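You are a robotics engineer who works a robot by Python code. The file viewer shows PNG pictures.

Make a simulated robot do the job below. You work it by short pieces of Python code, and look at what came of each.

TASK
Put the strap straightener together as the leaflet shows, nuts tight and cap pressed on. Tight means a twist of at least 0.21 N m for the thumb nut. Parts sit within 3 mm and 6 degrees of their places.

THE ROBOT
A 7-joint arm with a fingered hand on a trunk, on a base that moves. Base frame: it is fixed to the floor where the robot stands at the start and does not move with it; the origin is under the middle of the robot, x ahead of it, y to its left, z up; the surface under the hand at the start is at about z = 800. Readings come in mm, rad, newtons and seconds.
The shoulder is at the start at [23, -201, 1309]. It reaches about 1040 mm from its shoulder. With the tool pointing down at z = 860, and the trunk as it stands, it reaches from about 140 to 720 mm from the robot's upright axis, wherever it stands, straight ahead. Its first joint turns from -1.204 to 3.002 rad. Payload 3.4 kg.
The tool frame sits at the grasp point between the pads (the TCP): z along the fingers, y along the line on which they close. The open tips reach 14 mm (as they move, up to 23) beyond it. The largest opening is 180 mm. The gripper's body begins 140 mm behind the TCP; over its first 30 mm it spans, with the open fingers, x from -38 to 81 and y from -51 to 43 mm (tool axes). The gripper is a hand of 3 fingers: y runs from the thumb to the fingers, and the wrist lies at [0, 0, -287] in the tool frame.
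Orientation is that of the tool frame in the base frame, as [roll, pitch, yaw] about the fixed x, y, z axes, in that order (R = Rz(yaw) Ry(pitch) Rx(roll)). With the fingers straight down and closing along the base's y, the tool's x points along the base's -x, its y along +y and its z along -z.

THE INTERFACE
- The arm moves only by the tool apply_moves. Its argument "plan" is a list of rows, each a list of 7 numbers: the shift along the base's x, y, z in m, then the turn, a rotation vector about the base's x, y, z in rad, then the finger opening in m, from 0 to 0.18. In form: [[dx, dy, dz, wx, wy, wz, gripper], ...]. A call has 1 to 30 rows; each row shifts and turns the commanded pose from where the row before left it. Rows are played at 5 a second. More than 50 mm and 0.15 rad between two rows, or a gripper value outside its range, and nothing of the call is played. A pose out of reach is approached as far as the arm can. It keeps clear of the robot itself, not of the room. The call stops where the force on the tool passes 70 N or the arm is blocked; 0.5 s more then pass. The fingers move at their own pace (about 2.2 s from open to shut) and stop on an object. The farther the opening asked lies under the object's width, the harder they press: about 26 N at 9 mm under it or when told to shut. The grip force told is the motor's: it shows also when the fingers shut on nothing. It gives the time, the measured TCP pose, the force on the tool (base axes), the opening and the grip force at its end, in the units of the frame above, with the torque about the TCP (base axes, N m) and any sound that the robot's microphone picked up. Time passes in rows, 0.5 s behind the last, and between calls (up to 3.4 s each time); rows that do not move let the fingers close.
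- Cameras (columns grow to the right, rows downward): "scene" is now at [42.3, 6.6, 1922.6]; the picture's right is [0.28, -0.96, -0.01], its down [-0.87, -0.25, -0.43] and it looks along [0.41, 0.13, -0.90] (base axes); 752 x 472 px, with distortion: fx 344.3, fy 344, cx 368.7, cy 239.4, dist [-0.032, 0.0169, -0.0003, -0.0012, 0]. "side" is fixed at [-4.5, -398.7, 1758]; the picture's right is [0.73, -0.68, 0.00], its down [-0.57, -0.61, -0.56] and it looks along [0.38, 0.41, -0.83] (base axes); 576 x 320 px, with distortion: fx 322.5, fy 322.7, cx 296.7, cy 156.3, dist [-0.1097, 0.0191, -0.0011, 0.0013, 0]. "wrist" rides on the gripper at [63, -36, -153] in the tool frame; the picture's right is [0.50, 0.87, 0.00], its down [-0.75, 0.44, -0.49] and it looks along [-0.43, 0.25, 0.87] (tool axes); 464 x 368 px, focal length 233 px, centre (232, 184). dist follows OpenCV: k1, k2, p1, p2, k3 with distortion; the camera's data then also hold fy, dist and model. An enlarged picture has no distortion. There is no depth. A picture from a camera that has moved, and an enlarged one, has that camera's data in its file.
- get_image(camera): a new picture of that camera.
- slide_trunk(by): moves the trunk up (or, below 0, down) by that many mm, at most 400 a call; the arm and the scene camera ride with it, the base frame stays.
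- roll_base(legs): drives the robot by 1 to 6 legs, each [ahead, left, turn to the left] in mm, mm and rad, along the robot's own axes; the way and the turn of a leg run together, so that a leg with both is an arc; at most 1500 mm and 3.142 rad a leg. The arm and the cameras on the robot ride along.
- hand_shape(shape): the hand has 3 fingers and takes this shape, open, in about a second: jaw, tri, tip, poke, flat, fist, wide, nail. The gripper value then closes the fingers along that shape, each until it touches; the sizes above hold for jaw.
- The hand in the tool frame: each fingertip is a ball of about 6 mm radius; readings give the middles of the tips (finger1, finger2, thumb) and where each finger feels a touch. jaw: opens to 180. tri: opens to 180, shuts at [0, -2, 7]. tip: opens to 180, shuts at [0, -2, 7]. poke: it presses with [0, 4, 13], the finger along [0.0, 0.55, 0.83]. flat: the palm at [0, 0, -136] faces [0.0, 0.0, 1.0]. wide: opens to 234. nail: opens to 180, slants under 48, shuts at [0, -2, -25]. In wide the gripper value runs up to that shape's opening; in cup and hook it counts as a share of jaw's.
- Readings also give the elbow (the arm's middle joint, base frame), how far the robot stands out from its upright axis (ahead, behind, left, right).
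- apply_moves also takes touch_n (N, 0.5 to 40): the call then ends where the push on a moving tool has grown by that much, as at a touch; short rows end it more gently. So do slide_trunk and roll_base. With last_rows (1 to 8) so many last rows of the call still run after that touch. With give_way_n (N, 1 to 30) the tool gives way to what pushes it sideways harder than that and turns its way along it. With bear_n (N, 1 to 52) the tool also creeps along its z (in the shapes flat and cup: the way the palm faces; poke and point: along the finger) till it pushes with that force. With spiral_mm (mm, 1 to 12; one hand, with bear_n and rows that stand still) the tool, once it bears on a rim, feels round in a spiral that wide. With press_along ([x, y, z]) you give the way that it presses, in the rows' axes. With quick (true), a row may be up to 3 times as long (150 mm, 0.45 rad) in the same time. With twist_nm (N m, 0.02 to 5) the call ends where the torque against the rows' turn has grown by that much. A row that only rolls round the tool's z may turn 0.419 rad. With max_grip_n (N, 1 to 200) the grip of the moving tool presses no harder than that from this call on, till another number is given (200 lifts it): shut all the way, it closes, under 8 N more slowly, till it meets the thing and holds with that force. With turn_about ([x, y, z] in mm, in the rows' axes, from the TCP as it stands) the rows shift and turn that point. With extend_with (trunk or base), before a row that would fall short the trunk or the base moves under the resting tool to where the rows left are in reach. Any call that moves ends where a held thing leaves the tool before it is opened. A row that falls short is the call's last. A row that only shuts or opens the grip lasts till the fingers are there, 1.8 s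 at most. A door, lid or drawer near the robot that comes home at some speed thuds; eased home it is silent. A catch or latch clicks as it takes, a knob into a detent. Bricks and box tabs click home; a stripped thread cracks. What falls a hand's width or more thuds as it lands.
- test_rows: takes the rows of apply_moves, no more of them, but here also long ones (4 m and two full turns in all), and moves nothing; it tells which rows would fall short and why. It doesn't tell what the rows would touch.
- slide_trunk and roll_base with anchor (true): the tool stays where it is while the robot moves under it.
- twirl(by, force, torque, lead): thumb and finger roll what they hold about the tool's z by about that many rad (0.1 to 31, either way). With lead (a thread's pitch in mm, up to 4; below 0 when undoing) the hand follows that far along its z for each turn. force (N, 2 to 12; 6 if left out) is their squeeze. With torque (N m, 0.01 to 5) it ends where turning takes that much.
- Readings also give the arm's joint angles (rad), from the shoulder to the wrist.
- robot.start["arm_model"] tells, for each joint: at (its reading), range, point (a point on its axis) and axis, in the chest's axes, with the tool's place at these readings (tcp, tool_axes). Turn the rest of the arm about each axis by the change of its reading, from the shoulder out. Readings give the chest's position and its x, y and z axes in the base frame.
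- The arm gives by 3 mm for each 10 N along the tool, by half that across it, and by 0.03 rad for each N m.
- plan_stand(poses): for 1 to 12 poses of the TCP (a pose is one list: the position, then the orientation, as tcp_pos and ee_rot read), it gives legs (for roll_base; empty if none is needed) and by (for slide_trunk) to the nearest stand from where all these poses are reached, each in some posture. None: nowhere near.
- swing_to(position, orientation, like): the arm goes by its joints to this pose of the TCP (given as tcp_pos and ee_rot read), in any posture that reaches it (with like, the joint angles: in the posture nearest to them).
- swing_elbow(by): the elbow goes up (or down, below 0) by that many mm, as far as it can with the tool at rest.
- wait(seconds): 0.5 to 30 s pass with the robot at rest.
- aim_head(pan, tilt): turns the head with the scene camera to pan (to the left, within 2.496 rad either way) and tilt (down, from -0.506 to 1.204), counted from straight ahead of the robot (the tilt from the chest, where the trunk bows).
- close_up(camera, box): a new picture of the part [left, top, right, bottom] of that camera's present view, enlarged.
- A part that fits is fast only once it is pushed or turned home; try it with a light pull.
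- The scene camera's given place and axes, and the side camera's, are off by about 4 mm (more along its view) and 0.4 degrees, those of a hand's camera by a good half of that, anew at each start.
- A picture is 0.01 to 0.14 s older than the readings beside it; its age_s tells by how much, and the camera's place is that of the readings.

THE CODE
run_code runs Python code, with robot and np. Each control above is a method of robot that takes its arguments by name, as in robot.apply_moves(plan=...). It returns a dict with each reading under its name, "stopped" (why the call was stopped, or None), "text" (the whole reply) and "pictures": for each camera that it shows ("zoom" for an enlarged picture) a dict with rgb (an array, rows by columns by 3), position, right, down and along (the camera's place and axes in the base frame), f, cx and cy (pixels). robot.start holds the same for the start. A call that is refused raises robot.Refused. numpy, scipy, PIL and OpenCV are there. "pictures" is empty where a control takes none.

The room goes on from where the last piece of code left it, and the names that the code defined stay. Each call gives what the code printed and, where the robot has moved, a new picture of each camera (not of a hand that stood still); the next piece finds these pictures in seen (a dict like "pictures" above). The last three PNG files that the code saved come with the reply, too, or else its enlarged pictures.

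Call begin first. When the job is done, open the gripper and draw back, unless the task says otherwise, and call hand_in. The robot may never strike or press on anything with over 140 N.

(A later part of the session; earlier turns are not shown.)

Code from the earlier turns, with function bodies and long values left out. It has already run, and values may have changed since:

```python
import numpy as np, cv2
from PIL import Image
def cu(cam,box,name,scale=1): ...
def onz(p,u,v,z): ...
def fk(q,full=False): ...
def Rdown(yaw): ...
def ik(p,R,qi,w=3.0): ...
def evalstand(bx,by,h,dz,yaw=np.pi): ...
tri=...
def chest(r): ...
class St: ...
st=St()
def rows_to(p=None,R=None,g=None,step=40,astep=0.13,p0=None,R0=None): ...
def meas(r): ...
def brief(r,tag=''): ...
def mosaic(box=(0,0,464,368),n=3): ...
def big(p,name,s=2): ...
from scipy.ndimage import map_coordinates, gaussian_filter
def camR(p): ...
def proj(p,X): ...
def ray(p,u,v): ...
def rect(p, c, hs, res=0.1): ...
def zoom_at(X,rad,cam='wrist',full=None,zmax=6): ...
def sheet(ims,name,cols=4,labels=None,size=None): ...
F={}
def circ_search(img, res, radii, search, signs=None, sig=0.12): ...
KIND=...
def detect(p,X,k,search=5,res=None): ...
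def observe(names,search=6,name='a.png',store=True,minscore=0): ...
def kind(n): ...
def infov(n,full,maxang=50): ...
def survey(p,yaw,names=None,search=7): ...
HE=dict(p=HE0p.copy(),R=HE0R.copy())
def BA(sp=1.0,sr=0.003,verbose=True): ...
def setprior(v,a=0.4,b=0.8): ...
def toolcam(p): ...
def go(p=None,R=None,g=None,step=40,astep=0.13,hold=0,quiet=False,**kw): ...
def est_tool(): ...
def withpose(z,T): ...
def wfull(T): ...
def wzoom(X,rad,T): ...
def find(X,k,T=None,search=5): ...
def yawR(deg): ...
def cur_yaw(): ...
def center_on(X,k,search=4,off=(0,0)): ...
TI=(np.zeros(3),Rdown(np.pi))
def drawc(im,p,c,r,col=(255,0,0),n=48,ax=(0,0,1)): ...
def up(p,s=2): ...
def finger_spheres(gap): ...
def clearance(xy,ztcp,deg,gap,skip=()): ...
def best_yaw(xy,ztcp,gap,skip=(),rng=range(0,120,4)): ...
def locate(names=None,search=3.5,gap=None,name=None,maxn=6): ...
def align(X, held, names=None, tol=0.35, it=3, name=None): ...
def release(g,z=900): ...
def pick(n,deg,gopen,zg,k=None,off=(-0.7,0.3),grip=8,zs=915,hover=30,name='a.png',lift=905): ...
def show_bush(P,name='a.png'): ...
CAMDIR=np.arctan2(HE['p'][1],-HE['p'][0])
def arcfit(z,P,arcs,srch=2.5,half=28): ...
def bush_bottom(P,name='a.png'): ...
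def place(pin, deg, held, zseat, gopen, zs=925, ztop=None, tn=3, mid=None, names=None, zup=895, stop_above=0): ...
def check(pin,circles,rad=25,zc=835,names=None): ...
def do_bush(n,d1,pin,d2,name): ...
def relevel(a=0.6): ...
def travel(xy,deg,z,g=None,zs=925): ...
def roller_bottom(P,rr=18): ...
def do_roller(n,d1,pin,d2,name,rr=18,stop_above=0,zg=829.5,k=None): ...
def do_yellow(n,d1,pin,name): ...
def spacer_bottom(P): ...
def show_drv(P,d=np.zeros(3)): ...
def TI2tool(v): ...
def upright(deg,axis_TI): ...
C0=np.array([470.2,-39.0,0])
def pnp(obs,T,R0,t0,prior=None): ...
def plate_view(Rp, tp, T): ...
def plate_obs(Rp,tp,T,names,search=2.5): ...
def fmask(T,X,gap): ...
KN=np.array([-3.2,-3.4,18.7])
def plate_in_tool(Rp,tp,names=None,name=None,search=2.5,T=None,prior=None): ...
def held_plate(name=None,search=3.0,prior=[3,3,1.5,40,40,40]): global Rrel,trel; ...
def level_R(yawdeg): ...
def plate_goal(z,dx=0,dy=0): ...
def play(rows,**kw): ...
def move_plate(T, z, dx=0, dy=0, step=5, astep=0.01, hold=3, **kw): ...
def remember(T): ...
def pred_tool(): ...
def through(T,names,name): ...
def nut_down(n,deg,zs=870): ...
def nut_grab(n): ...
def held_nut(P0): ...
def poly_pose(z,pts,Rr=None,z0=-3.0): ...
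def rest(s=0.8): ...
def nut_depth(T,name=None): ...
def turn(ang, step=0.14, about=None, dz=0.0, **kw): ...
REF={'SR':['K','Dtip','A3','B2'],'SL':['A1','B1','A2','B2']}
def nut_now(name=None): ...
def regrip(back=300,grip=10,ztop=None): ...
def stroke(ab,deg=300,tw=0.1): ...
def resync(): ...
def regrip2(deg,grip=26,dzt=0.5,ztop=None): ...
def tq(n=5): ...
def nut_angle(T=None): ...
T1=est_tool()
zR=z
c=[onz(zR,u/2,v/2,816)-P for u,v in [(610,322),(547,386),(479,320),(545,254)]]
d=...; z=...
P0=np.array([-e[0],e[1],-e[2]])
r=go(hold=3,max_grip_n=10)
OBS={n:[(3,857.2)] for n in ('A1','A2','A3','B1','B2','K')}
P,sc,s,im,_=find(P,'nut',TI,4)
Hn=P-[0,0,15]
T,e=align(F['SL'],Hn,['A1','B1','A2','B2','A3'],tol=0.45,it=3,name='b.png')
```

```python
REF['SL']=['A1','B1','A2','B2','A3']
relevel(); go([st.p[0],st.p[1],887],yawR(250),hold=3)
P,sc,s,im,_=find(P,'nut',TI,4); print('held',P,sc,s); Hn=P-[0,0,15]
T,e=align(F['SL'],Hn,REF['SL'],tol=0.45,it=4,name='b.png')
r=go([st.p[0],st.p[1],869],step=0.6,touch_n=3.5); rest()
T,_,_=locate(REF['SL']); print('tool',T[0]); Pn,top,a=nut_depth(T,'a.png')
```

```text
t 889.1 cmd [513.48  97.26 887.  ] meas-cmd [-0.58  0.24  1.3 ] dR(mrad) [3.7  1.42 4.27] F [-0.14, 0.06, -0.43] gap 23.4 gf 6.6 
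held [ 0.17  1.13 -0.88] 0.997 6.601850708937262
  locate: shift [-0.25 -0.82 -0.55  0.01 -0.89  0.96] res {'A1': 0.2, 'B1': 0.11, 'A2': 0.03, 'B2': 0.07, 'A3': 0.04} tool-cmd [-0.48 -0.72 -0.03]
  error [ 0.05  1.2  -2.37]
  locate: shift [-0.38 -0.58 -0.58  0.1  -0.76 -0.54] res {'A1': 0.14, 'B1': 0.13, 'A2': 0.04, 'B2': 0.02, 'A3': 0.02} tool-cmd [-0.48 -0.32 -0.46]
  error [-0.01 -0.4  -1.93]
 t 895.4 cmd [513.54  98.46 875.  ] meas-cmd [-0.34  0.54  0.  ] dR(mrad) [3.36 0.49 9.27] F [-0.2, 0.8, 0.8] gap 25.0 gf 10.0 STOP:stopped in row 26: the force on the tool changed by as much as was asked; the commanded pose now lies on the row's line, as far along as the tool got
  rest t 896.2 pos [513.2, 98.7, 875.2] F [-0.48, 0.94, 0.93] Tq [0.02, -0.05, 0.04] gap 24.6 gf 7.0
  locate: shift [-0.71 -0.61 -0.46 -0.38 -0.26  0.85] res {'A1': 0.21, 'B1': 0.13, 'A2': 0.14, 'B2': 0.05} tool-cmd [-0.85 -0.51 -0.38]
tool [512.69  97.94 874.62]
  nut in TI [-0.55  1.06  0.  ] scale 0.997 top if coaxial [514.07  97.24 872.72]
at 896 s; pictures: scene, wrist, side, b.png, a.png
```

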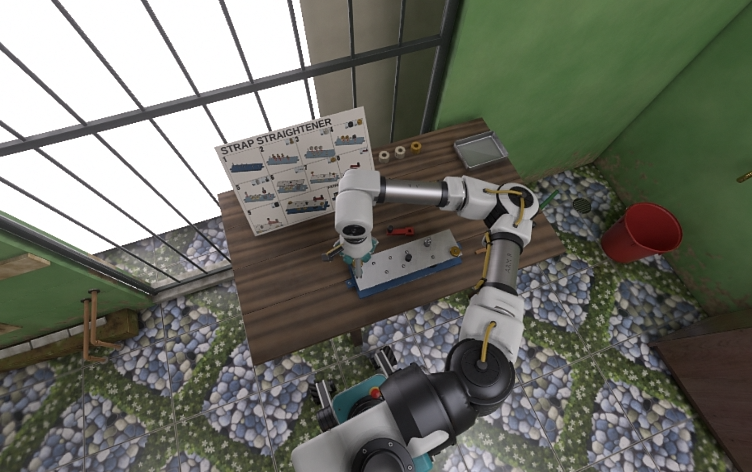

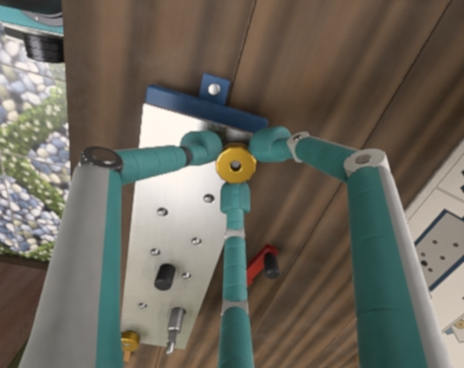

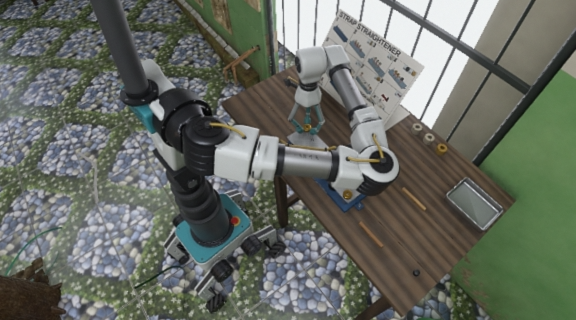

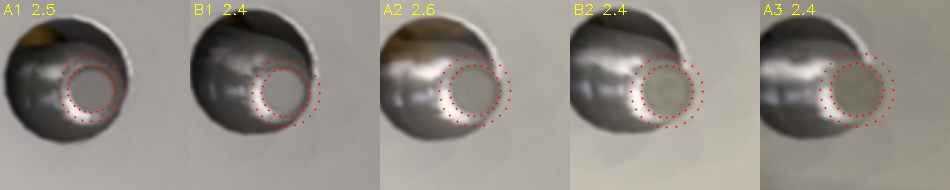

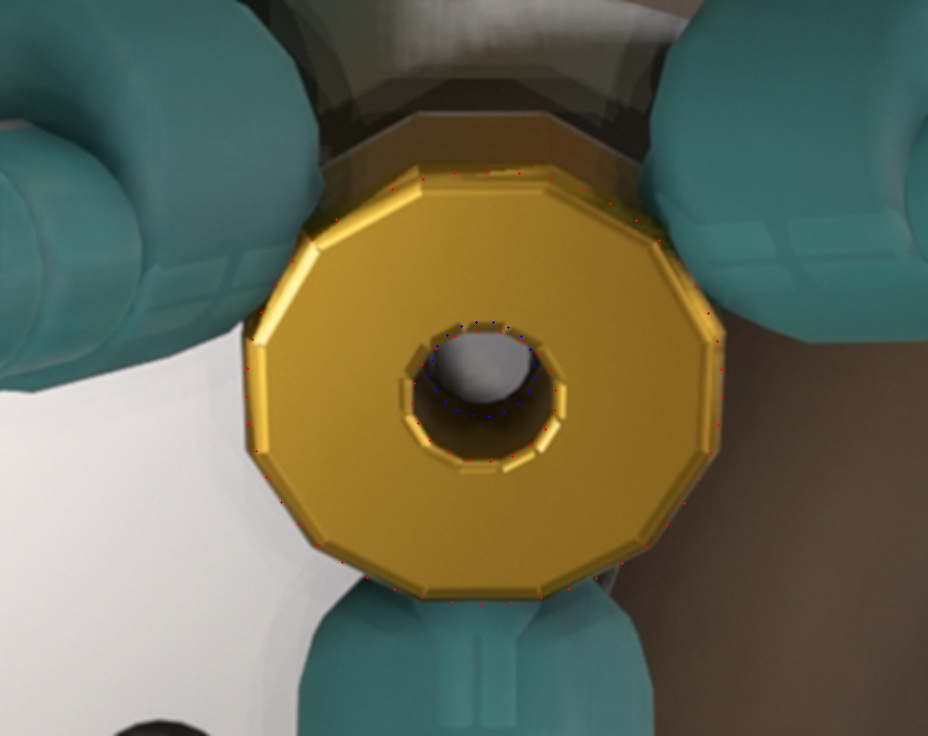

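```python
CAMTI=np.array([-HE['p'][0],HE['p'][1],-HE['p'][2]])
def nut_TI(name=None):
    Pn,sc,s,im,z=find(np.array([0,0.5,0.]),([14.25,4.3],[0,0]),TI,4)
    Pt=CAMTI+(Pn-CAMTI)*(0.998/sc)
    # stud top seen through the hole: search along the line to the camera
    I=cv2.GaussianBlur(np.sqrt(z['rgb'].astype(np.float32).mean(-1)),(0,0),0.8); best=[]
    th=CAMDIR+np.pi+np.radians(np.linspace(-60,60,25))
    for dz in np.arange(-8,1.5,0.1):
        v=[]
        for rr in (2.95,3.45):
            uv=proj(z,np.c_[Pt[0]+rr*np.cos(th),Pt[1]+rr*np.sin(th),np.full(25,Pt[2]+dz)])-0.5
            v.append(map_coordinates(I,[uv[:,1],uv[:,0]],order=1))
        best.append(((v[0]-v[1]).mean(),dz))
    dz=max(best)[1]
    print('  nut TI',Pt,'stud %.1f below its top'%-dz)
    if name:
        a=up(z,2); drawc(a,z,Pt,14.25); drawc(a,z,Pt+[0,0,dz],3.2,(0,0,255),n=20); Image.fromarray(a).save(name)
    return Pt,dz
def regrip3(deg,grip=12,zt=-0.8,hold=3):
    go(g=0.038,hold=3,quiet=True); resync()
    y=cur_yaw()
    go(st.p+[0,0,1.0],yawR((y+deg)/2),astep=0.145,quiet=True); go(R=yawR(deg),astep=0.145,hold=2,quiet=True)
    for i in range(4):
        Pt,dz=nut_TI(); e=st.R@TI2tool(Pt-[0.2,0.3,zt])
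        if (np.linalg.norm(e[:2])<0.6 and abs(e[2])<0.7) or i==3: break
        go(st.p+np.clip(e*0.8,-2.5,2.5),hold=1,quiet=True)
    go(g=0.0,hold=3,max_grip_n=6,quiet=True); r=go(hold=hold,max_grip_n=grip,quiet=True)
    return nut_TI()
def stroke3(Pt,deg,tw=0.1):
    abt=TI2tool([Pt[0],Pt[1],0])
    for k in range(2):
        r=turn(np.radians(deg/2),step=0.12,about=st.R@abt,bear_n=2,twist_nm=tw)
        if r['stopped']: break
    return r
Pt,dz=nut_TI(); tot=0
r=stroke3(Pt,240); tot+=240
for i in range(3):
    if r['stopped']: break
    Pt,dz=regrip3(280); r=stroke3(Pt,270); tot+=270
print(tot); nut_TI('a.png')
```

```text
nut TI [-0.49  1.1  -0.15] stud 6.2 below its top
turn: t 900.3 pos [516.1, 99.9, 874.4] yaw 130 q7 0.433 F [2.6, -3.3, 0.8] Tq [-0.03, -0.02, 0.03] gf 10.5 | head pan, tilt: [-0.45, 1.148]
turn: t 904.4 pos [513.4, 96.8, 874.4] yaw 10 q7 2.512 F [-0.6, -2.1, 1.1] Tq [-0.03, -0.02, 0.03] gf 10.1 | head pan, tilt: [-0.45, 1.148]
  nut TI [-0.95 -1.09 -0.61] stud 5.3 below its top
  nut TI [ 0.3   0.6  -1.07] stud 5.3 below its top
  nut TI [ 0.5   0.69 -1.53] stud 5.2 below its top
turn: t 921.8 pos [516.3, 97.6, 874.5] yaw 145 q7 0.171 F [0.8, -1.1, 0.4] Tq [-0.04, -0.01, 0.04] gf 11.6 | head pan, tilt: [-0.45, 1.148]
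turn: t 926.4 pos [515.0, 96.4, 873.7] yaw 10 q7 2.517 F [-1.9, -1.5, 0.7] Tq [-0.03, 0.06, 0.03] gf 12.1 | head pan, tilt: [-0.45, 1.148]
  nut TI [-0.44  0.67 -2.  ] stud 4.4 below its top
  nut TI [-0.49  0.58 -2.  ] stud 4.4 below its top
  nut TI [-0.26 -0.01 -0.15] stud 4.4 below its top
  nut TI [-0.21  0.1   0.3 ] stud 4.4 below its top
turn: t 944.3 pos [515.0, 97.3, 870.4] yaw 145 q7 0.176 F [1.5, -2.8, 1.4] Tq [-0.04, -0.03, 0.01] gf 12.3 | head pan, tilt: [-0.45, 1.148]
turn: t 948.8 pos [514.5, 97.2, 870.0] yaw 10 q7 2.506 F [-2.2, -1.6, 1.1] Tq [0.0, -0.02, 0.01] gf 11.8 | head pan, tilt: [-0.45, 1.148]
  nut TI [ 0.5  -0.22 -0.15] stud 3.4 below its top
  nut TI [ 0.03 -0.2  -0.61] stud 3.4 below its top
  nut TI [ 0.14  0.46 -1.07] stud 3.4 below its top
turn: t 966.1 pos [514.2, 97.3, 871.1] yaw 145 q7 0.183 F [1.5, -1.8, 1.3] Tq [-0.03, 0.01, 0.01] gf 12.0 | head pan, tilt: [-0.45, 1.148]
turn: t 970.6 pos [514.0, 96.7, 869.8] yaw 10 q7 2.529 F [-2.2, -0.9, 3.3] Tq [-0.02, 0.0, 0.02] gf 12.2 | head pan, tilt: [-0.45, 1.148]
1050
  nut TI [ 0.31  0.15 -1.07] stud 2.4 below its top
at 971 s; pictures: scene, wrist, side, a.png
```

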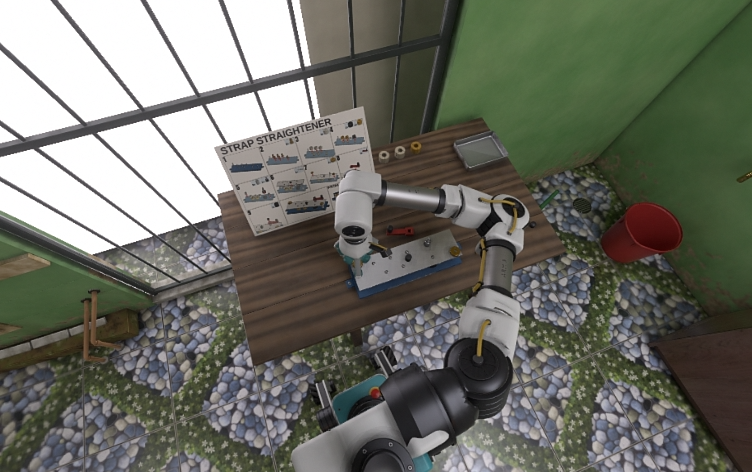

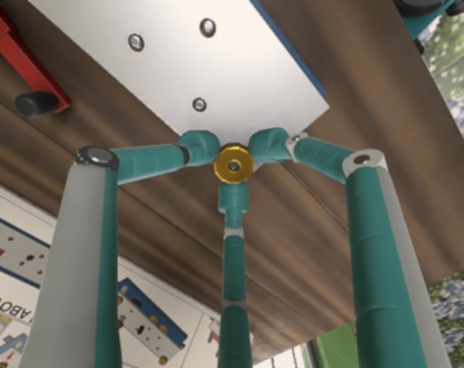

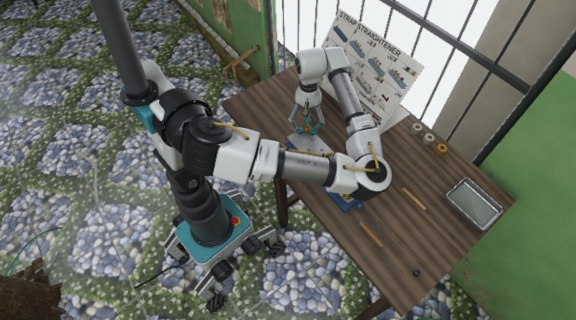

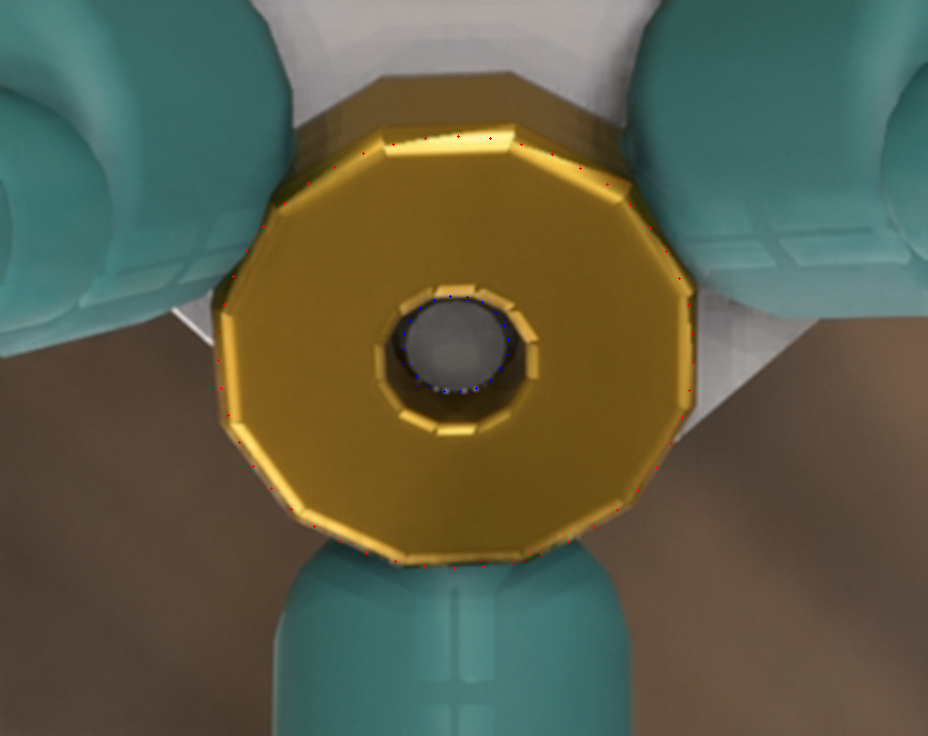

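```python
Pt,dz=regrip3(280,zt=-1.2); r=stroke3(Pt,270); tot+=270
Pt,dz=regrip3(280,grip=26,zt=-0.8,hold=10); print(st.r.get('touch')); tq(4)
abt=TI2tool([Pt[0],Pt[1],0])
for i in range(8):
    r=turn(0.5,step=0.06,about=st.R@abt,dz=-0.1,twist_nm=0.12); t=tq(3)
    if t>0.09 or r['stopped']: break
nut_TI('a.png'); print(nut_angle(), st.r.get('touch'))
```

```text
nut TI [-0.83 -0.37 -1.07] stud 2.5 below its top
  nut TI [-1.02  0.45 -0.61] stud 2.5 below its top
  nut TI [ 0.3   0.67 -1.07] stud 2.5 below its top
  nut TI [ 0.53  0.75 -1.07] stud 2.4 below its top
turn: t 988.8 pos [517.0, 98.6, 870.3] yaw 145 q7 0.171 F [1.6, -2.8, 1.1] Tq [-0.05, 0.01, -0.02] gf 12.2 | head pan, tilt: [-0.45, 1.148]
turn: t 993.4 pos [514.1, 96.6, 869.7] yaw 10 q7 2.519 F [1.2, -2.8, 2.9] Tq [-0.04, -0.01, 0.02] gf 11.4 | head pan, tilt: [-0.45, 1.148]
  nut TI [-0.87  0.35 -0.61] stud 1.6 below its top
  nut TI [ 0.35  0.78 -1.53] stud 1.5 below its top
  nut TI [ 0.01  0.84 -0.61] stud 1.5 below its top
  nut TI [-0.27  1.22  0.3 ] stud 1.5 below its top
[[12.2, 8.6, 5.9], [-13.0, 8.6, 7.4], [-0.6, -12.9, 5.6]]
  Tz [-0.02  0.01  0.03 -0.02] mean -0.000 F [-2.03, -0.8, -0.12] gf 26.1
turn: t 1013.5 pos [514.6, 98.1, 870.2] yaw 251 q7 -1.674 F [-2.1, -0.8, -0.4] Tq [-0.02, 0.02, 0.01] gf 25.9 | head pan, tilt: [-0.45, 1.148]
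  Tz [0.02 0.02 0.03] mean 0.023 F [-0.23, -1.83, -0.29] gf 18.4
turn: t 1017.2 pos [514.0, 99.9, 870.7] yaw 223 q7 -1.176 F [-1.6, -1.4, 0.9] Tq [0.0, 0.02, 0.03] gf 25.7 | head pan, tilt: [-0.45, 1.148]
  Tz [0.06 0.   0.  ] mean 0.020 F [-1.75, -1.2, -0.2] gf 26.0
turn: t 1020.9 pos [514.4, 100.0, 870.7] yaw 194 q7 -0.686 F [-0.1, -2.7, 0.3] Tq [-0.03, 0.0, 0.06] gf 25.7 | head pan, tilt: [-0.45, 1.148]
  Tz [0.01 0.06 0.04] mean 0.037 F [0.24, -2.67, 0.02] gf 26.0
turn: t 1024.6 pos [514.7, 98.3, 868.8] yaw 165 q7 -0.187 F [1.5, -3.1, -1.0] Tq [-0.01, -0.01, 0.07] gf 26.0 | head pan, tilt: [-0.45, 1.148]
  Tz [0.07 0.06 0.1 ] mean 0.077 F [1.51, -3.65, 0.19] gf 25.5
turn: t 1028.4 pos [514.8, 98.4, 868.8] yaw 137 q7 0.323 F [0.6, -3.7, 1.2] Tq [-0.03, -0.05, 0.12] gf 26.1 | head pan, tilt: [-0.45, 1.148]
  Tz [0.12 0.13 0.12] mean 0.123 F [1.13, -4.31, -0.02] gf 25.8
  nut TI [-1.1   0.86  0.75] stud 0.9 below its top
(np.float32(4.728926), np.float64(21.47061264941607)) [[13.3, 7.5, 6.0], [-13.0, 8.1, 6.0], [-0.4, -13.0, 6.0]]
at 1030 s; pictures: scene, wrist, side, a.png
```

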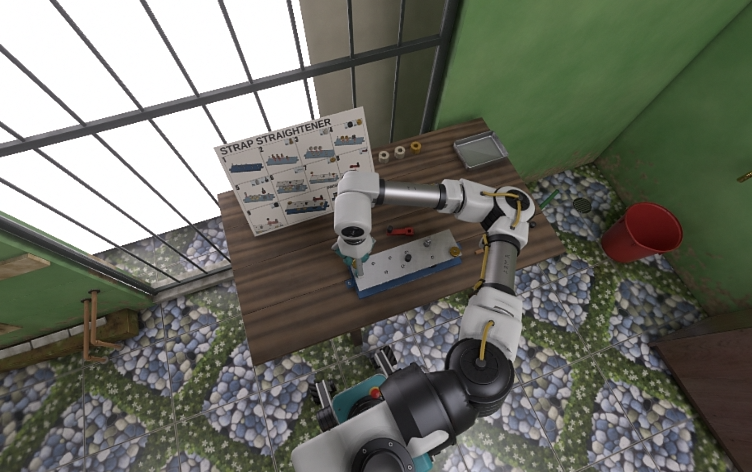

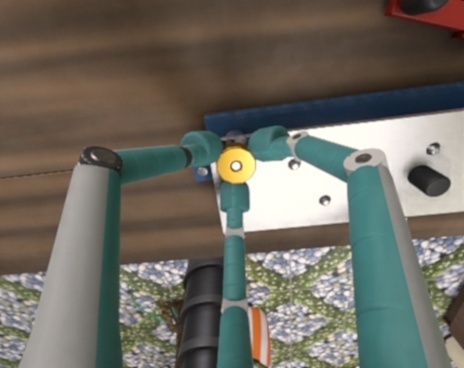

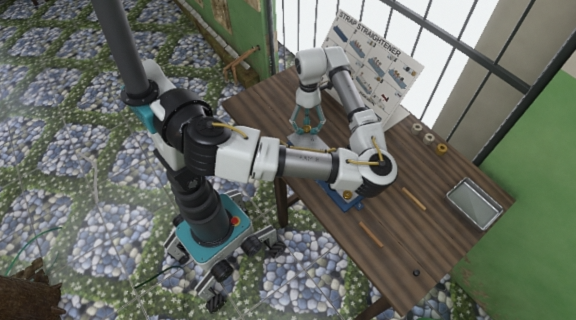

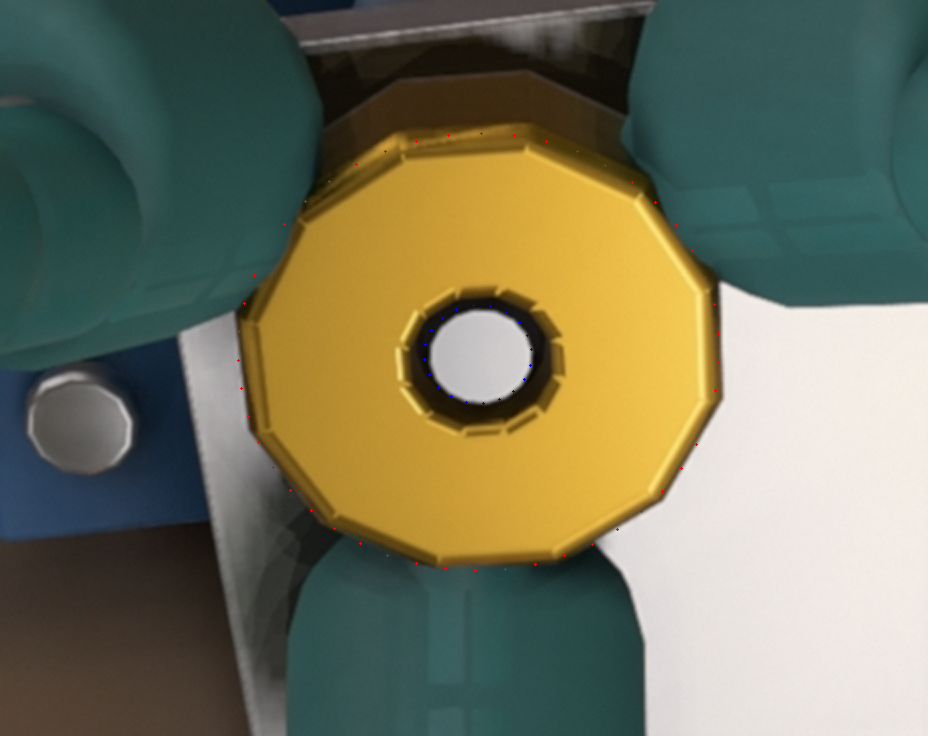

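```python
for i in range(14):
    f=np.array(st.r.get('mean force') or st.r['force'])
    if np.hypot(f[0],f[1])>2.5: go(st.p+np.r_[f[:2]*0.18,0],hold=1,quiet=True)
    r=turn(0.15 if t<0.22 else 0.08,step=0.025,about=st.R@abt)
    t=tq(4 if t<0.22 else 6); print('   step',i,'nut angle in hand %.1f, in base %.1f'%nut_angle(),[l for l in r['text'].split('\n') if 'sound' in l])
    if t>0.305 or r['stopped']: break
print(st.r.get('touch'))
turn(-0.06,step=0.02,about=st.R@abt)
go(g=0.040,hold=4); resync(); print('released: in hand %.1f, in base %.1f'%nut_angle()); nut_TI('a.png')
go([st.p[0],st.p[1],930],step=10,hold=1)
```

```text
turn: t 1032.3 pos [515.9, 98.0, 870.4] yaw 128 q7 0.461 F [-1.4, -2.4, 0.8] Tq [-0.04, 0.02, 0.16] gf 26.0 | head pan, tilt: [-0.45, 1.148]
  Tz [0.14 0.13 0.16 0.14] mean 0.143 F [-1.9, -3.45, 0.06] gf 25.9
   step 0 nut angle in hand 3.8, in base 12.5 []
turn: t 1036.5 pos [516.1, 97.5, 870.3] yaw 120 q7 0.609 F [-2.1, -3.1, 0.6] Tq [-0.02, -0.01, 0.17] gf 25.9 | head pan, tilt: [-0.45, 1.148]
  Tz [0.18 0.18 0.19 0.19] mean 0.185 F [-1.95, -2.1, -0.27] gf 26.3
   step 1 nut angle in hand 4.3, in base 4.3 []
turn: t 1040.6 pos [515.4, 98.6, 868.2] yaw 111 q7 0.752 F [-1.9, -1.1, 0.7] Tq [0.02, -0.03, 0.19] gf 26.0 | head pan, tilt: [-0.45, 1.148]
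  Tz [0.22 0.19 0.19 0.17] mean 0.193 F [-2.19, -2.21, -0.33] gf 26.0
   step 2 nut angle in hand 4.9, in base 26.6 []
turn: t 1044.9 pos [515.4, 98.3, 868.4] yaw 102 q7 0.901 F [-1.8, 0.0, -0.3] Tq [0.07, -0.03, 0.2] gf 25.6 | head pan, tilt: [-0.45, 1.148]
  Tz [0.27 0.19 0.18 0.2 ] mean 0.210 F [-2.12, -0.61, 0.29] gf 26.0
   step 3 nut angle in hand 5.4, in base 18.8 []
turn: t 1048.5 pos [515.4, 97.8, 870.2] yaw 94 q7 1.045 F [-1.1, 3.3, 0.3] Tq [0.02, -0.1, 0.26] gf 26.1 | head pan, tilt: [-0.45, 1.148]
  Tz [0.23 0.24 0.23 0.26] mean 0.240 F [-0.14, 2.5, 0.16] gf 26.2
   step 4 nut angle in hand 5.5, in base 10.2 []
turn: t 1052.9 pos [515.4, 98.2, 870.6] yaw 89 q7 1.133 F [-0.8, -1.3, -3.9] Tq [0.0, -0.03, 0.27] gf 25.8 | head pan, tilt: [-0.45, 1.148]
  Tz [0.25 0.25 0.29 0.29 0.25 0.27] mean 0.267 F [-1.56, -1.37, -4.3] gf 26.4
   step 5 nut angle in hand 6.3, in base 6.4 []
turn: t 1057.1 pos [515.4, 98.1, 870.6] yaw 85 q7 1.215 F [-0.9, -2.2, -3.9] Tq [0.03, -0.01, 0.27] gf 25.4 | head pan, tilt: [-0.45, 1.148]
  Tz [0.3  0.31 0.28 0.3  0.28 0.3 ] mean 0.295 F [-1.57, -2.04, -3.68] gf 26.0
   step 6 nut angle in hand 6.2, in base 1.7 []
turn: t 1061.8 pos [515.3, 98.0, 870.7] yaw 80 q7 1.293 F [-0.7, -1.3, -3.6] Tq [-0.02, -0.03, 0.34] gf 26.2 | head pan, tilt: [-0.45, 1.148]
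  Tz [0.32 0.32 0.29 0.31 0.29 0.28] mean 0.302 F [-1.43, -0.88, -3.87] gf 26.0
   step 7 nut angle in hand 6.6, in base 27.5 []
turn: t 1066.2 pos [515.4, 98.2, 870.5] yaw 75 q7 1.375 F [0.2, -2.5, -1.3] Tq [-0.01, -0.05, 0.26] gf 25.9 | head pan, tilt: [-0.45, 1.148]
  Tz [0.32 0.38 0.3  0.32 0.32 0.34] mean 0.330 F [0.47, -3.3, -1.47] gf 25.9
   step 8 nut angle in hand 7.9, in base 24.0 []
[[12.1, 6.6, 5.9], [-12.6, 7.5, 5.4], [-0.1, -14.4, 7.3]]
turn: t 1070.4 pos [515.2, 97.5, 870.4] yaw 79 q7 1.311 F [0.0, -2.8, -1.0] Tq [0.02, -0.06, 0.29] gf 25.8 | head pan, tilt: [-0.45, 1.148]
 t 1073.1 cmd [516.1   96.12 869.67] meas-cmd [-0.2   0.08  0.73] dR(mrad) [-0.68 -3.53  9.67] F [0.03, -0.45, -0.99] gap 41.1 gf 0.0 
released: in hand 5.2, in base 24.6
  nut TI [ 0.57  0.91 -2.47] stud 1.0 below its top
 t 1074.7 cmd [515.9  96.2 930. ] meas-cmd [ 0.  -0.3 -0.7] dR(mrad) [0. 0. 0.] F [-0.3, 0.1, 0.6] gap 41.1 gf 0.0
at 1075 s; pictures: scene, wrist, side, a.png
```

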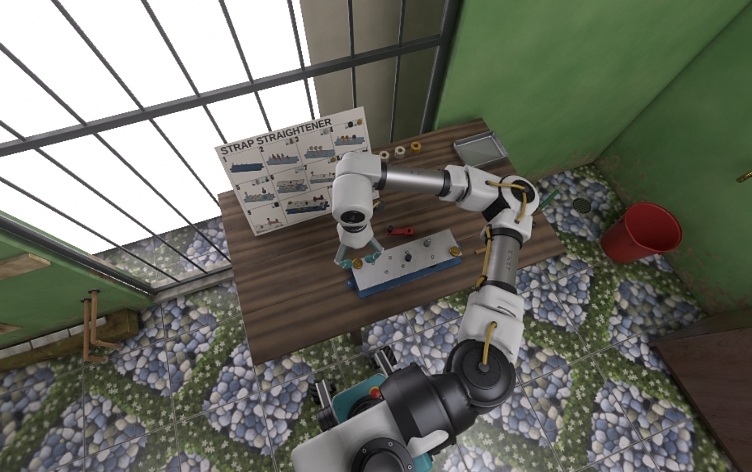

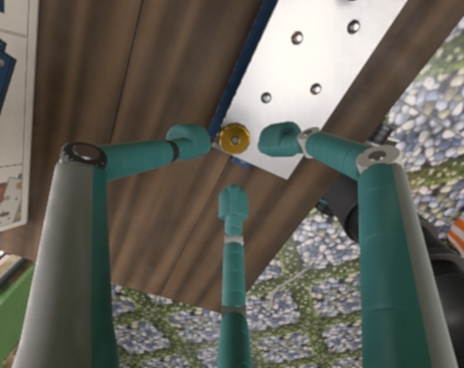

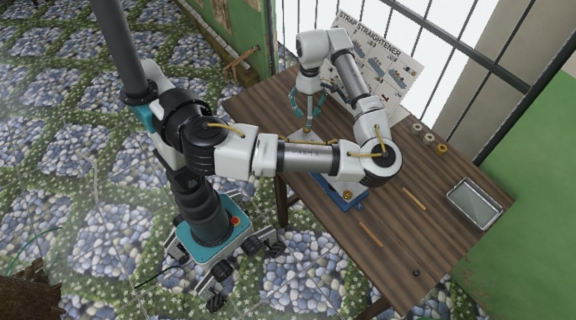

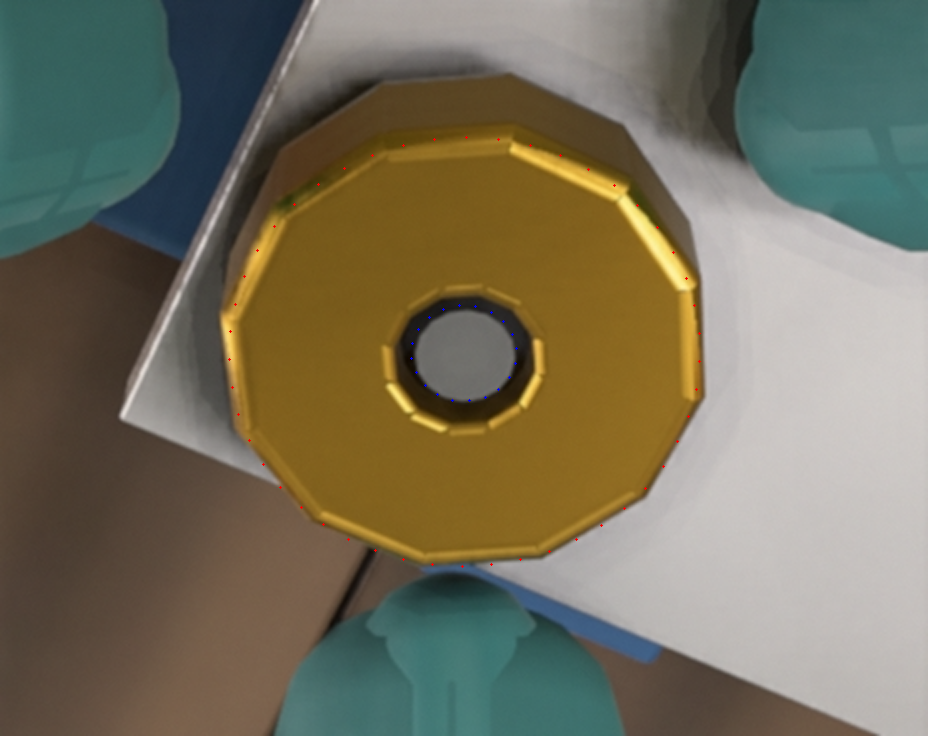

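```python
travel([590,-70],40,925,g=0.12,zs=930)
T1,_,_=locate(['A3','A2','K','Dtip','B2']); zA=wzoom(np.array([577,-70,812.]),48,T1); big(zA,'a.png')
travel([580,-70],160,925,g=0.12,zs=925)
T2,_,_=locate(['A3','A2','K','Dtip','B2']); zB=wzoom(np.array([577,-70,812.]),48,T2); big(zB,'b.png')
sheet([rect(zA,np.array([577,-70,811.]),55,0.16),rect(zB,np.array([577,-70,811.]),55,0.16)],'c.png')
```

```text
t 1077.5 cmd [590. -70. 925.] meas-cmd [-1.9  1.1 -1.7] dR(mrad) [ 1.35  2.43 -5.54] F [-0.14, 0.17, 0.35] gap 118.9 gf 0.0 
  locate: shift [ 0.18  0.75  0.7  -1.29  1.96  1.11] res {'Dtip': 0.19, 'K': 0.15} tool-cmd [-0.58  1.19  0.02]
 t 1082.5 cmd [580. -70. 925.] meas-cmd [-2.1  0.5 -0.8] dR(mrad) [9.78 1.77 2.04] F [-0.2, 0.11, 0.12] gap 118.9 gf 0.0 
  locate: shift [-1.19  0.38 -0.18 -0.46 -0.46 -0.  ] res {'A3': 0.79, 'Dtip': 0.02, 'A2': 0.02, 'B2': 0.13} tool-cmd [-2.03  0.58 -0.5 ]
at 1083 s; pictures: scene, wrist, side, a.png, b.png, c.png
```

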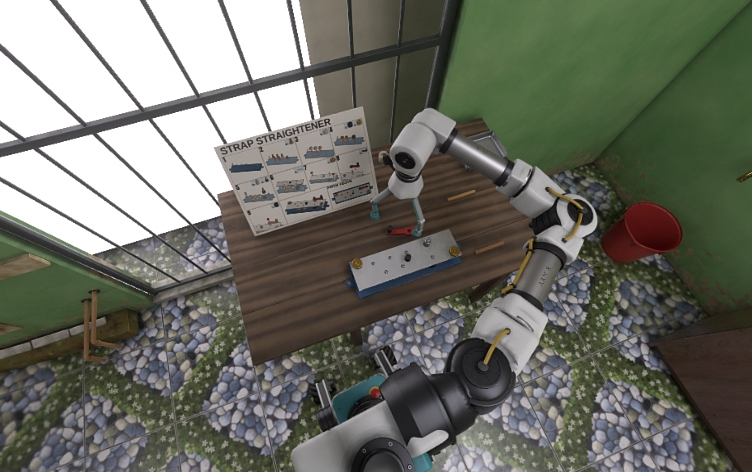

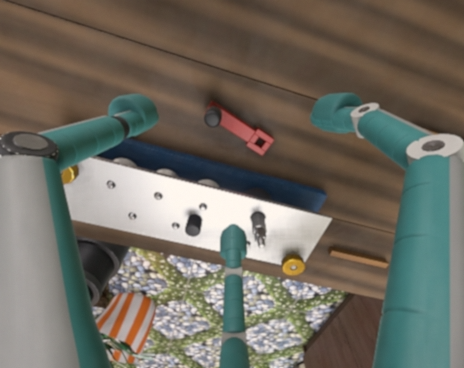

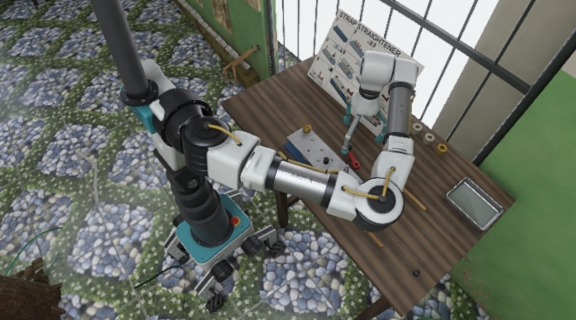

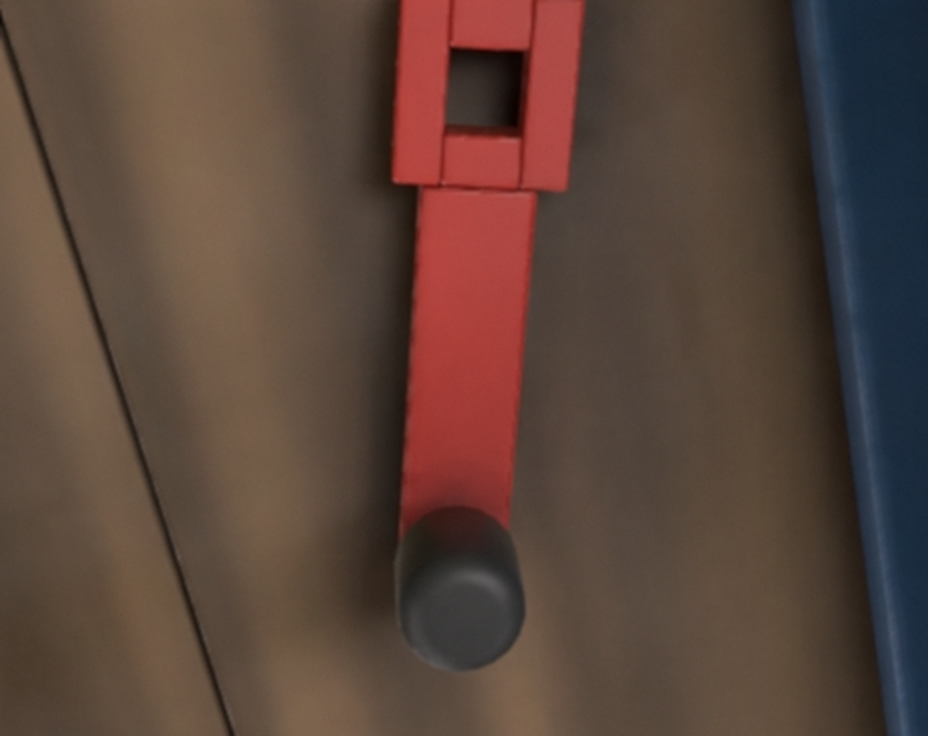

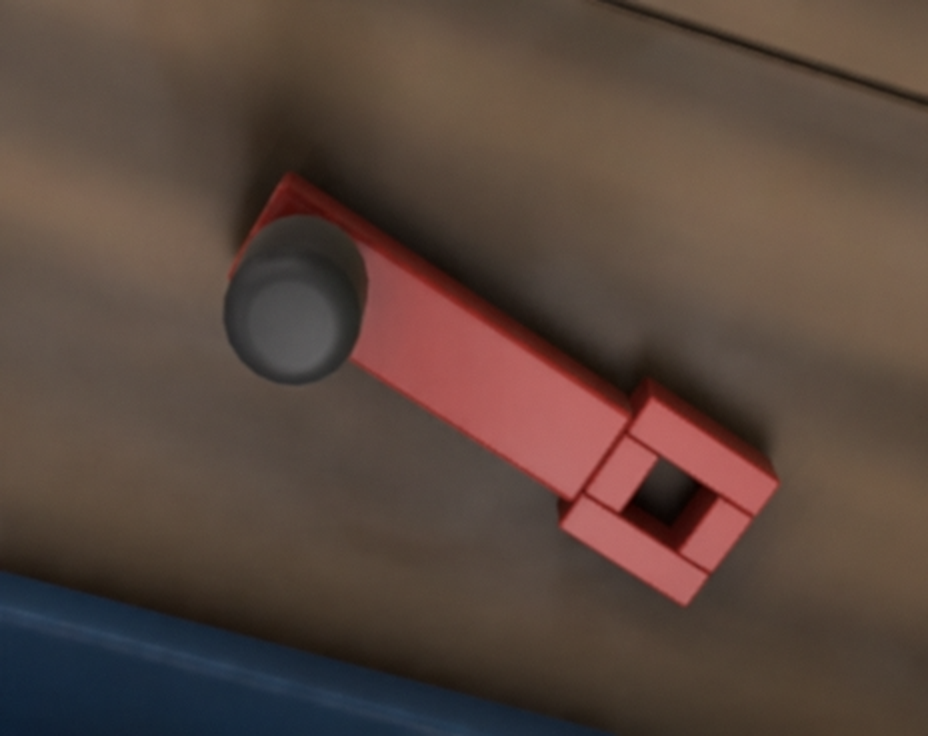

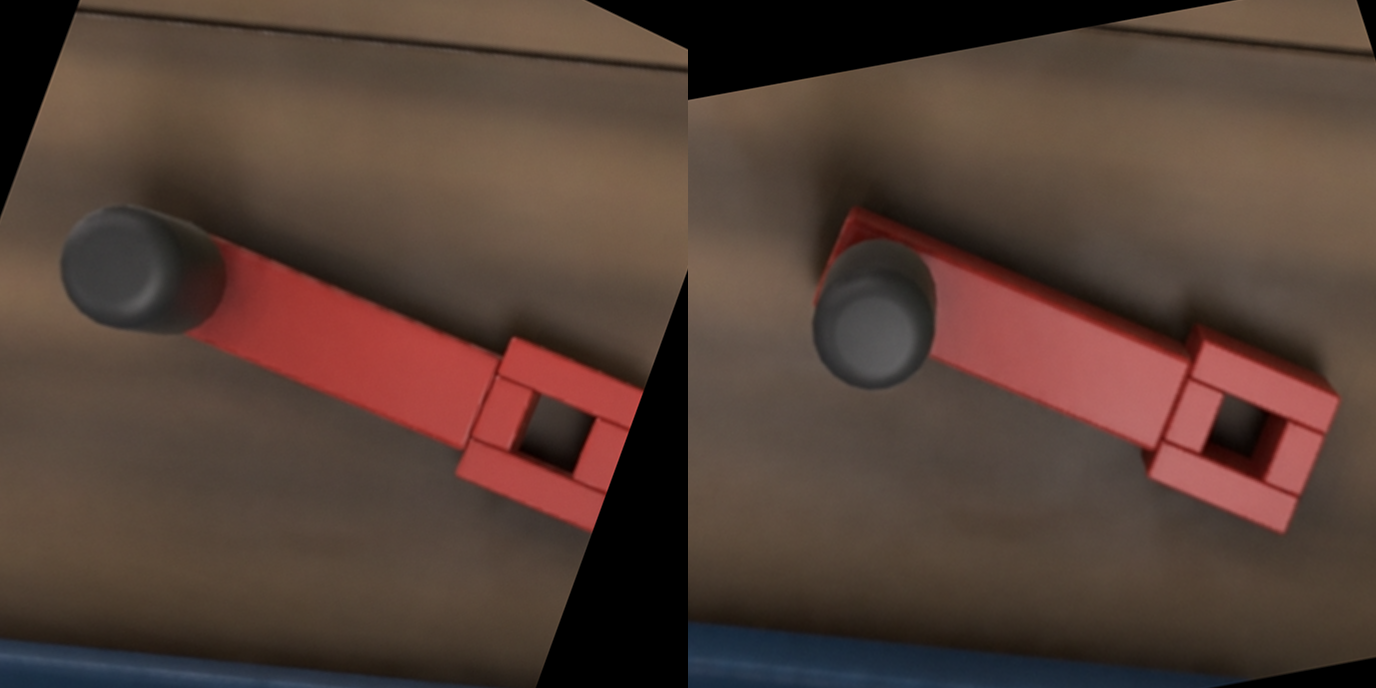

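```python
def tr(a,b): return tri([ray(zA,a[0]/2,a[1]/2),ray(zB,b[0]/2,b[1]/2)])
c1=tr((393,181),(653,399)); c2=tr((568,191),(560,524)); kt=tr((463,622),(293,328)); print(c1,c2,kt)
zt=(c1[0][2]+c2[0][2])/2
hc=[onz(zB,u/2,v/2,zt) for u,v in [(653,399),(779,483),(686,606),(560,524)]]; hh=[onz(zB,u/2,v/2,zt) for u,v in [(658,457),(720,497),(680,553),(619,513)]]
print(np.array(hc),[np.linalg.norm(hc[i]-hc[i-1]).round(2) for i in range(4)],[np.linalg.norm(hh[i]-hh[i-1]).round(2) for i in range(4)])
hub=np.mean(hc,0); ax=(hc[0]-hc[1])+(hc[3]-hc[2]); print('hub',hub,'axis',np.degrees(np.arctan2(ax[1],ax[0])),'knob dir',np.degrees(np.arctan2(*(kt[0]-hub)[1::-1])),np.linalg.norm((kt[0]-hub)[:2]))
o,d=ray(zB,650/2,379/2); t=np.linalg.norm(hc[0][:2]-o[:2])/np.linalg.norm(d[:2]); print('hub bottom z',(o+t*d)[2])
print('arm end',onz(zB,290/2,193/2,zt),onz(zB,632/2,418/2,zt),onz(zB,573/2,503/2,zt))
```

```text
(array([577.91, -97.54, 813.4 ]), [np.float64(0.04643556014594477), np.float64(0.046435560145760564)]) (array([556.17, -88.22, 811.89]), [np.float64(0.3978220863084738), np.float64(0.39782208630842636)]) (array([586.87, -46.37, 845.34]), [np.float64(0.16956193851655352), np.float64(0.1695619385165573)])
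[[ 577.67  -97.63  812.64]
 [ 568.8  -118.83  812.64]
 [ 547.37 -110.06  812.64]
 [ 556.73  -88.39  812.64]] [np.float64(22.89), np.float64(22.98), np.float64(23.16), np.float64(23.6)] [np.float64(10.11), np.float64(11.3), np.float64(10.3), np.float64(11.35)]
hub [ 562.65 -103.73  812.64] axis 66.95154925600129 knob dir 67.106193788178 62.26387349468232
hub bottom z 802.8042509801844
arm end [596.52 -42.14 812.64] [574.4  -95.29 812.64] [560.28 -89.61 812.64]
at 1083 s; pictures: none, as the robot has not moved
```

```python
hub=np.mean([onz(zB,u/2,v/2,811) for u,v in [(653,399),(779,483),(686,606),(560,524)]],0); ua=np.array([np.cos(np.radians(67.05)),np.sin(np.radians(67.05)),0])
F['ck']=hub+62*ua+[0,0,32]; print(hub,F['ck'])
travel(F['ck'],37,875,g=0.038,zs=925)
T=est_tool(); z=wzoom(F['ck']-[0,0,15],25,T); a=up(z,2); a=(255*(a/255.)**0.7).astype(np.uint8)
drawc(a,z,F['ck'],5.5); drawc(a,z,F['ck']-[0,0,4],9,(0,255,0)); drawc(a,z,F['ck']-[0,0,32],9,(0,0,255)); Image.fromarray(a).save('a.png'); zk=z
zh_=wzoom(hub,18,T); Image.fromarray(rect(zh_,hub,18,0.045)).save('b.png')
```

```text
[ 562.11 -104.02  811.  ] [586.29 -46.93 843.  ]
 t 1087.7 cmd [586.29 -46.93 875.  ] meas-cmd [-0.69  0.63 -0.1 ] dR(mrad) [ 0.07  2.56 -1.18] F [-0.3, 0.25, -0.6] gap 38.4 gf 0.1
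at 1088 s; pictures: scene, wrist, side, a.png, b.png
```

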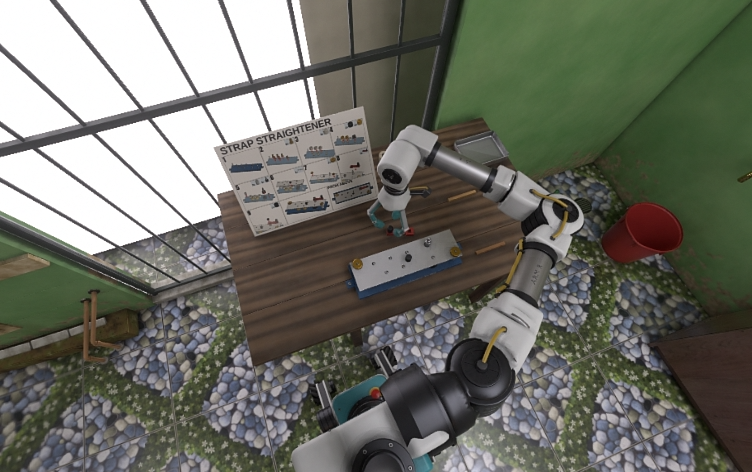

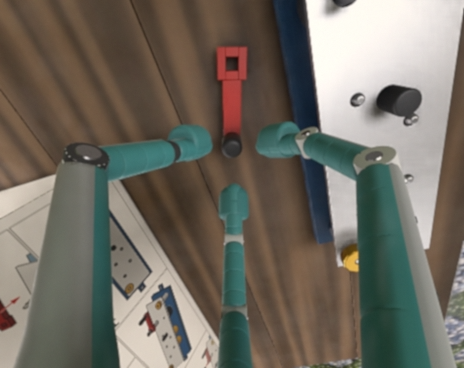

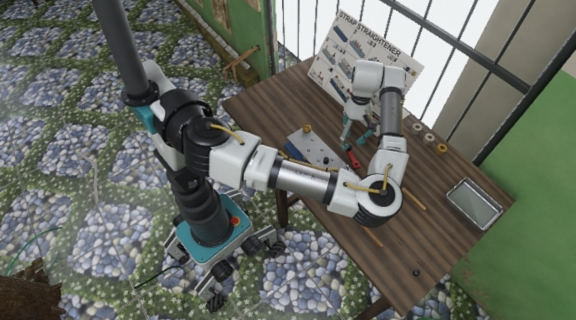

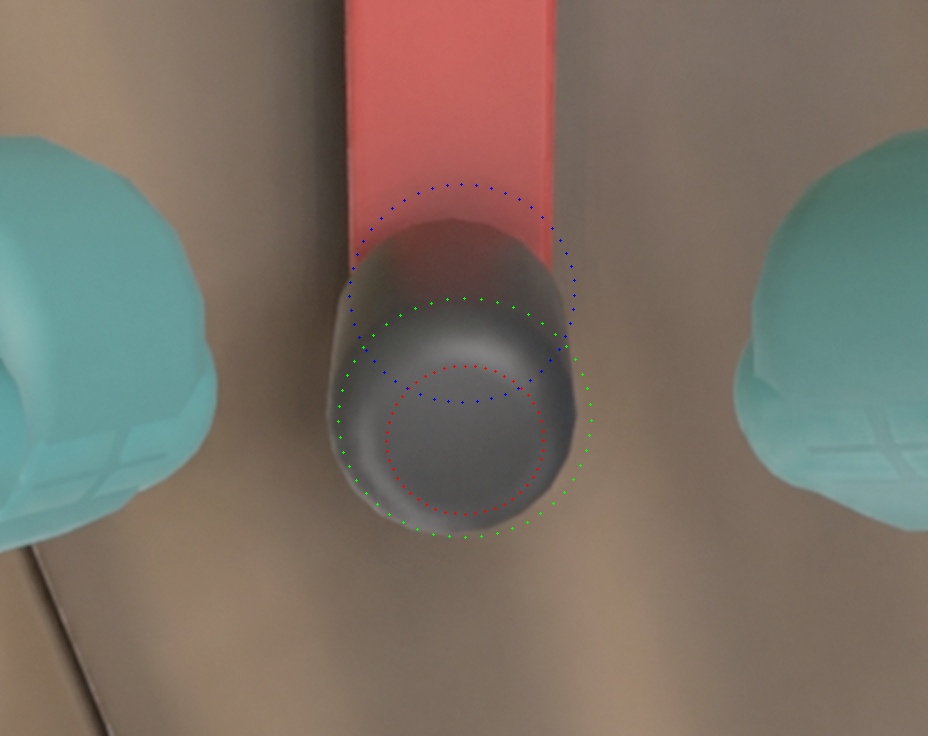

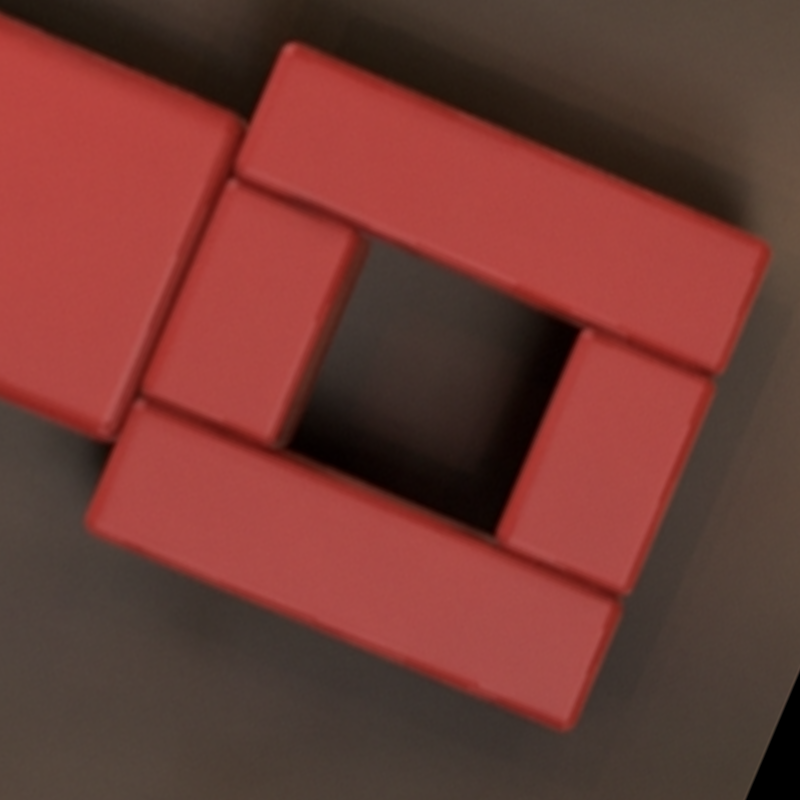

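```python
import inspect
print(st.p, cur_yaw(), st.g)
print(TI)
print(F)
```

```text
[586.29 -46.93 875.  ] 36.99999999999998 0.038
(array([0., 0., 0.]), array([[-1.,  0.,  0.],
       [ 0.,  1.,  0.],
       [ 0.,  0., -1.]]))
{'A3': array([487.79, -49.55, 857.18]), 'B2': array([453.63, -19.98, 857.21]), 'A2': array([492.98,   2.11, 857.3 ]), 'B1': array([458.8 ,  31.65, 857.32]), 'A1': array([498.18,  53.79, 857.27]), 'SL': array([514.06,  97.24, 868.73]), 's2': array([405.99,  22.54, 834.9 ]), 's1': array([432.35, 174.21, 834.63]), 'b4': array([617.09,  43.04, 832.85]), 'D': array([ 484.29, -115.46,  842.15]), 'K': array([ 441.4 , -111.11,  857.03]), 'SR': array([ 426.41, -175.15,  868.48]), 'w3': array([659.93, -47.9 , 827.  ]), 'k': array([665.93, 138.53, 827.  ]), 'y2': array([545.41, 184.15, 827.  ]), 'w1': array([534.98, 246.28, 827.  ]), 'w2': array([444.95, 339.25, 827.  ]), 'b5': array([452.25, 239.93, 832.5 ]), 'b6': array([402.84, 271.52, 832.33]), 'b2': array([554.34, 319.33, 832.79]), 'b3': array([633.32, 218.61, 832.6 ]), 'b1': array([662.49, 385.88, 832.6 ]), 'y1': array([682.22, 291.36, 827.  ]), 'drv': array([483.4, 414.9, 883.2]), 'Dtip': array([ 484.29, -115.46,  900.3 ]), 'n2': array([ 411.71, -402.23,  811.3 ]), 'cap': array([ 409.89, -475.32,  814.88]), 'cy': array([ 835.87, -277.  ,  830.  ]), 'cw1': array([ 841.18, -217.87,  830.  ]), 'cw2': array([ 847.94, -160.34,  830.  ]), 'n1': array([ 789.2 , -205.22,  816.  ]), 'knob': array([467. , -42.4, 873. ]), 'ck': array([586.29, -46.93, 843.  ])}
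at 1088 s; pictures: none, as the robot has not moved
```

```python
r=rest(0.5)
w=robot.get_image(camera='wrist')['pictures']['wrist']
big(w,'a.png',2)
z=zoom_at(np.array([520,-70,840.]),170,'scene'); sheet([z['rgb']],'b.png',1,size=800)
```

```text
  rest t 1088.2 pos [585.6, -46.3, 874.9] F [0.09, 0.02, 0.27] Tq [-0.02, -0.02, 0.01] gap 38.4 gf 0.0
at 1088 s; pictures: scene, wrist, side, a.png, b.png
```

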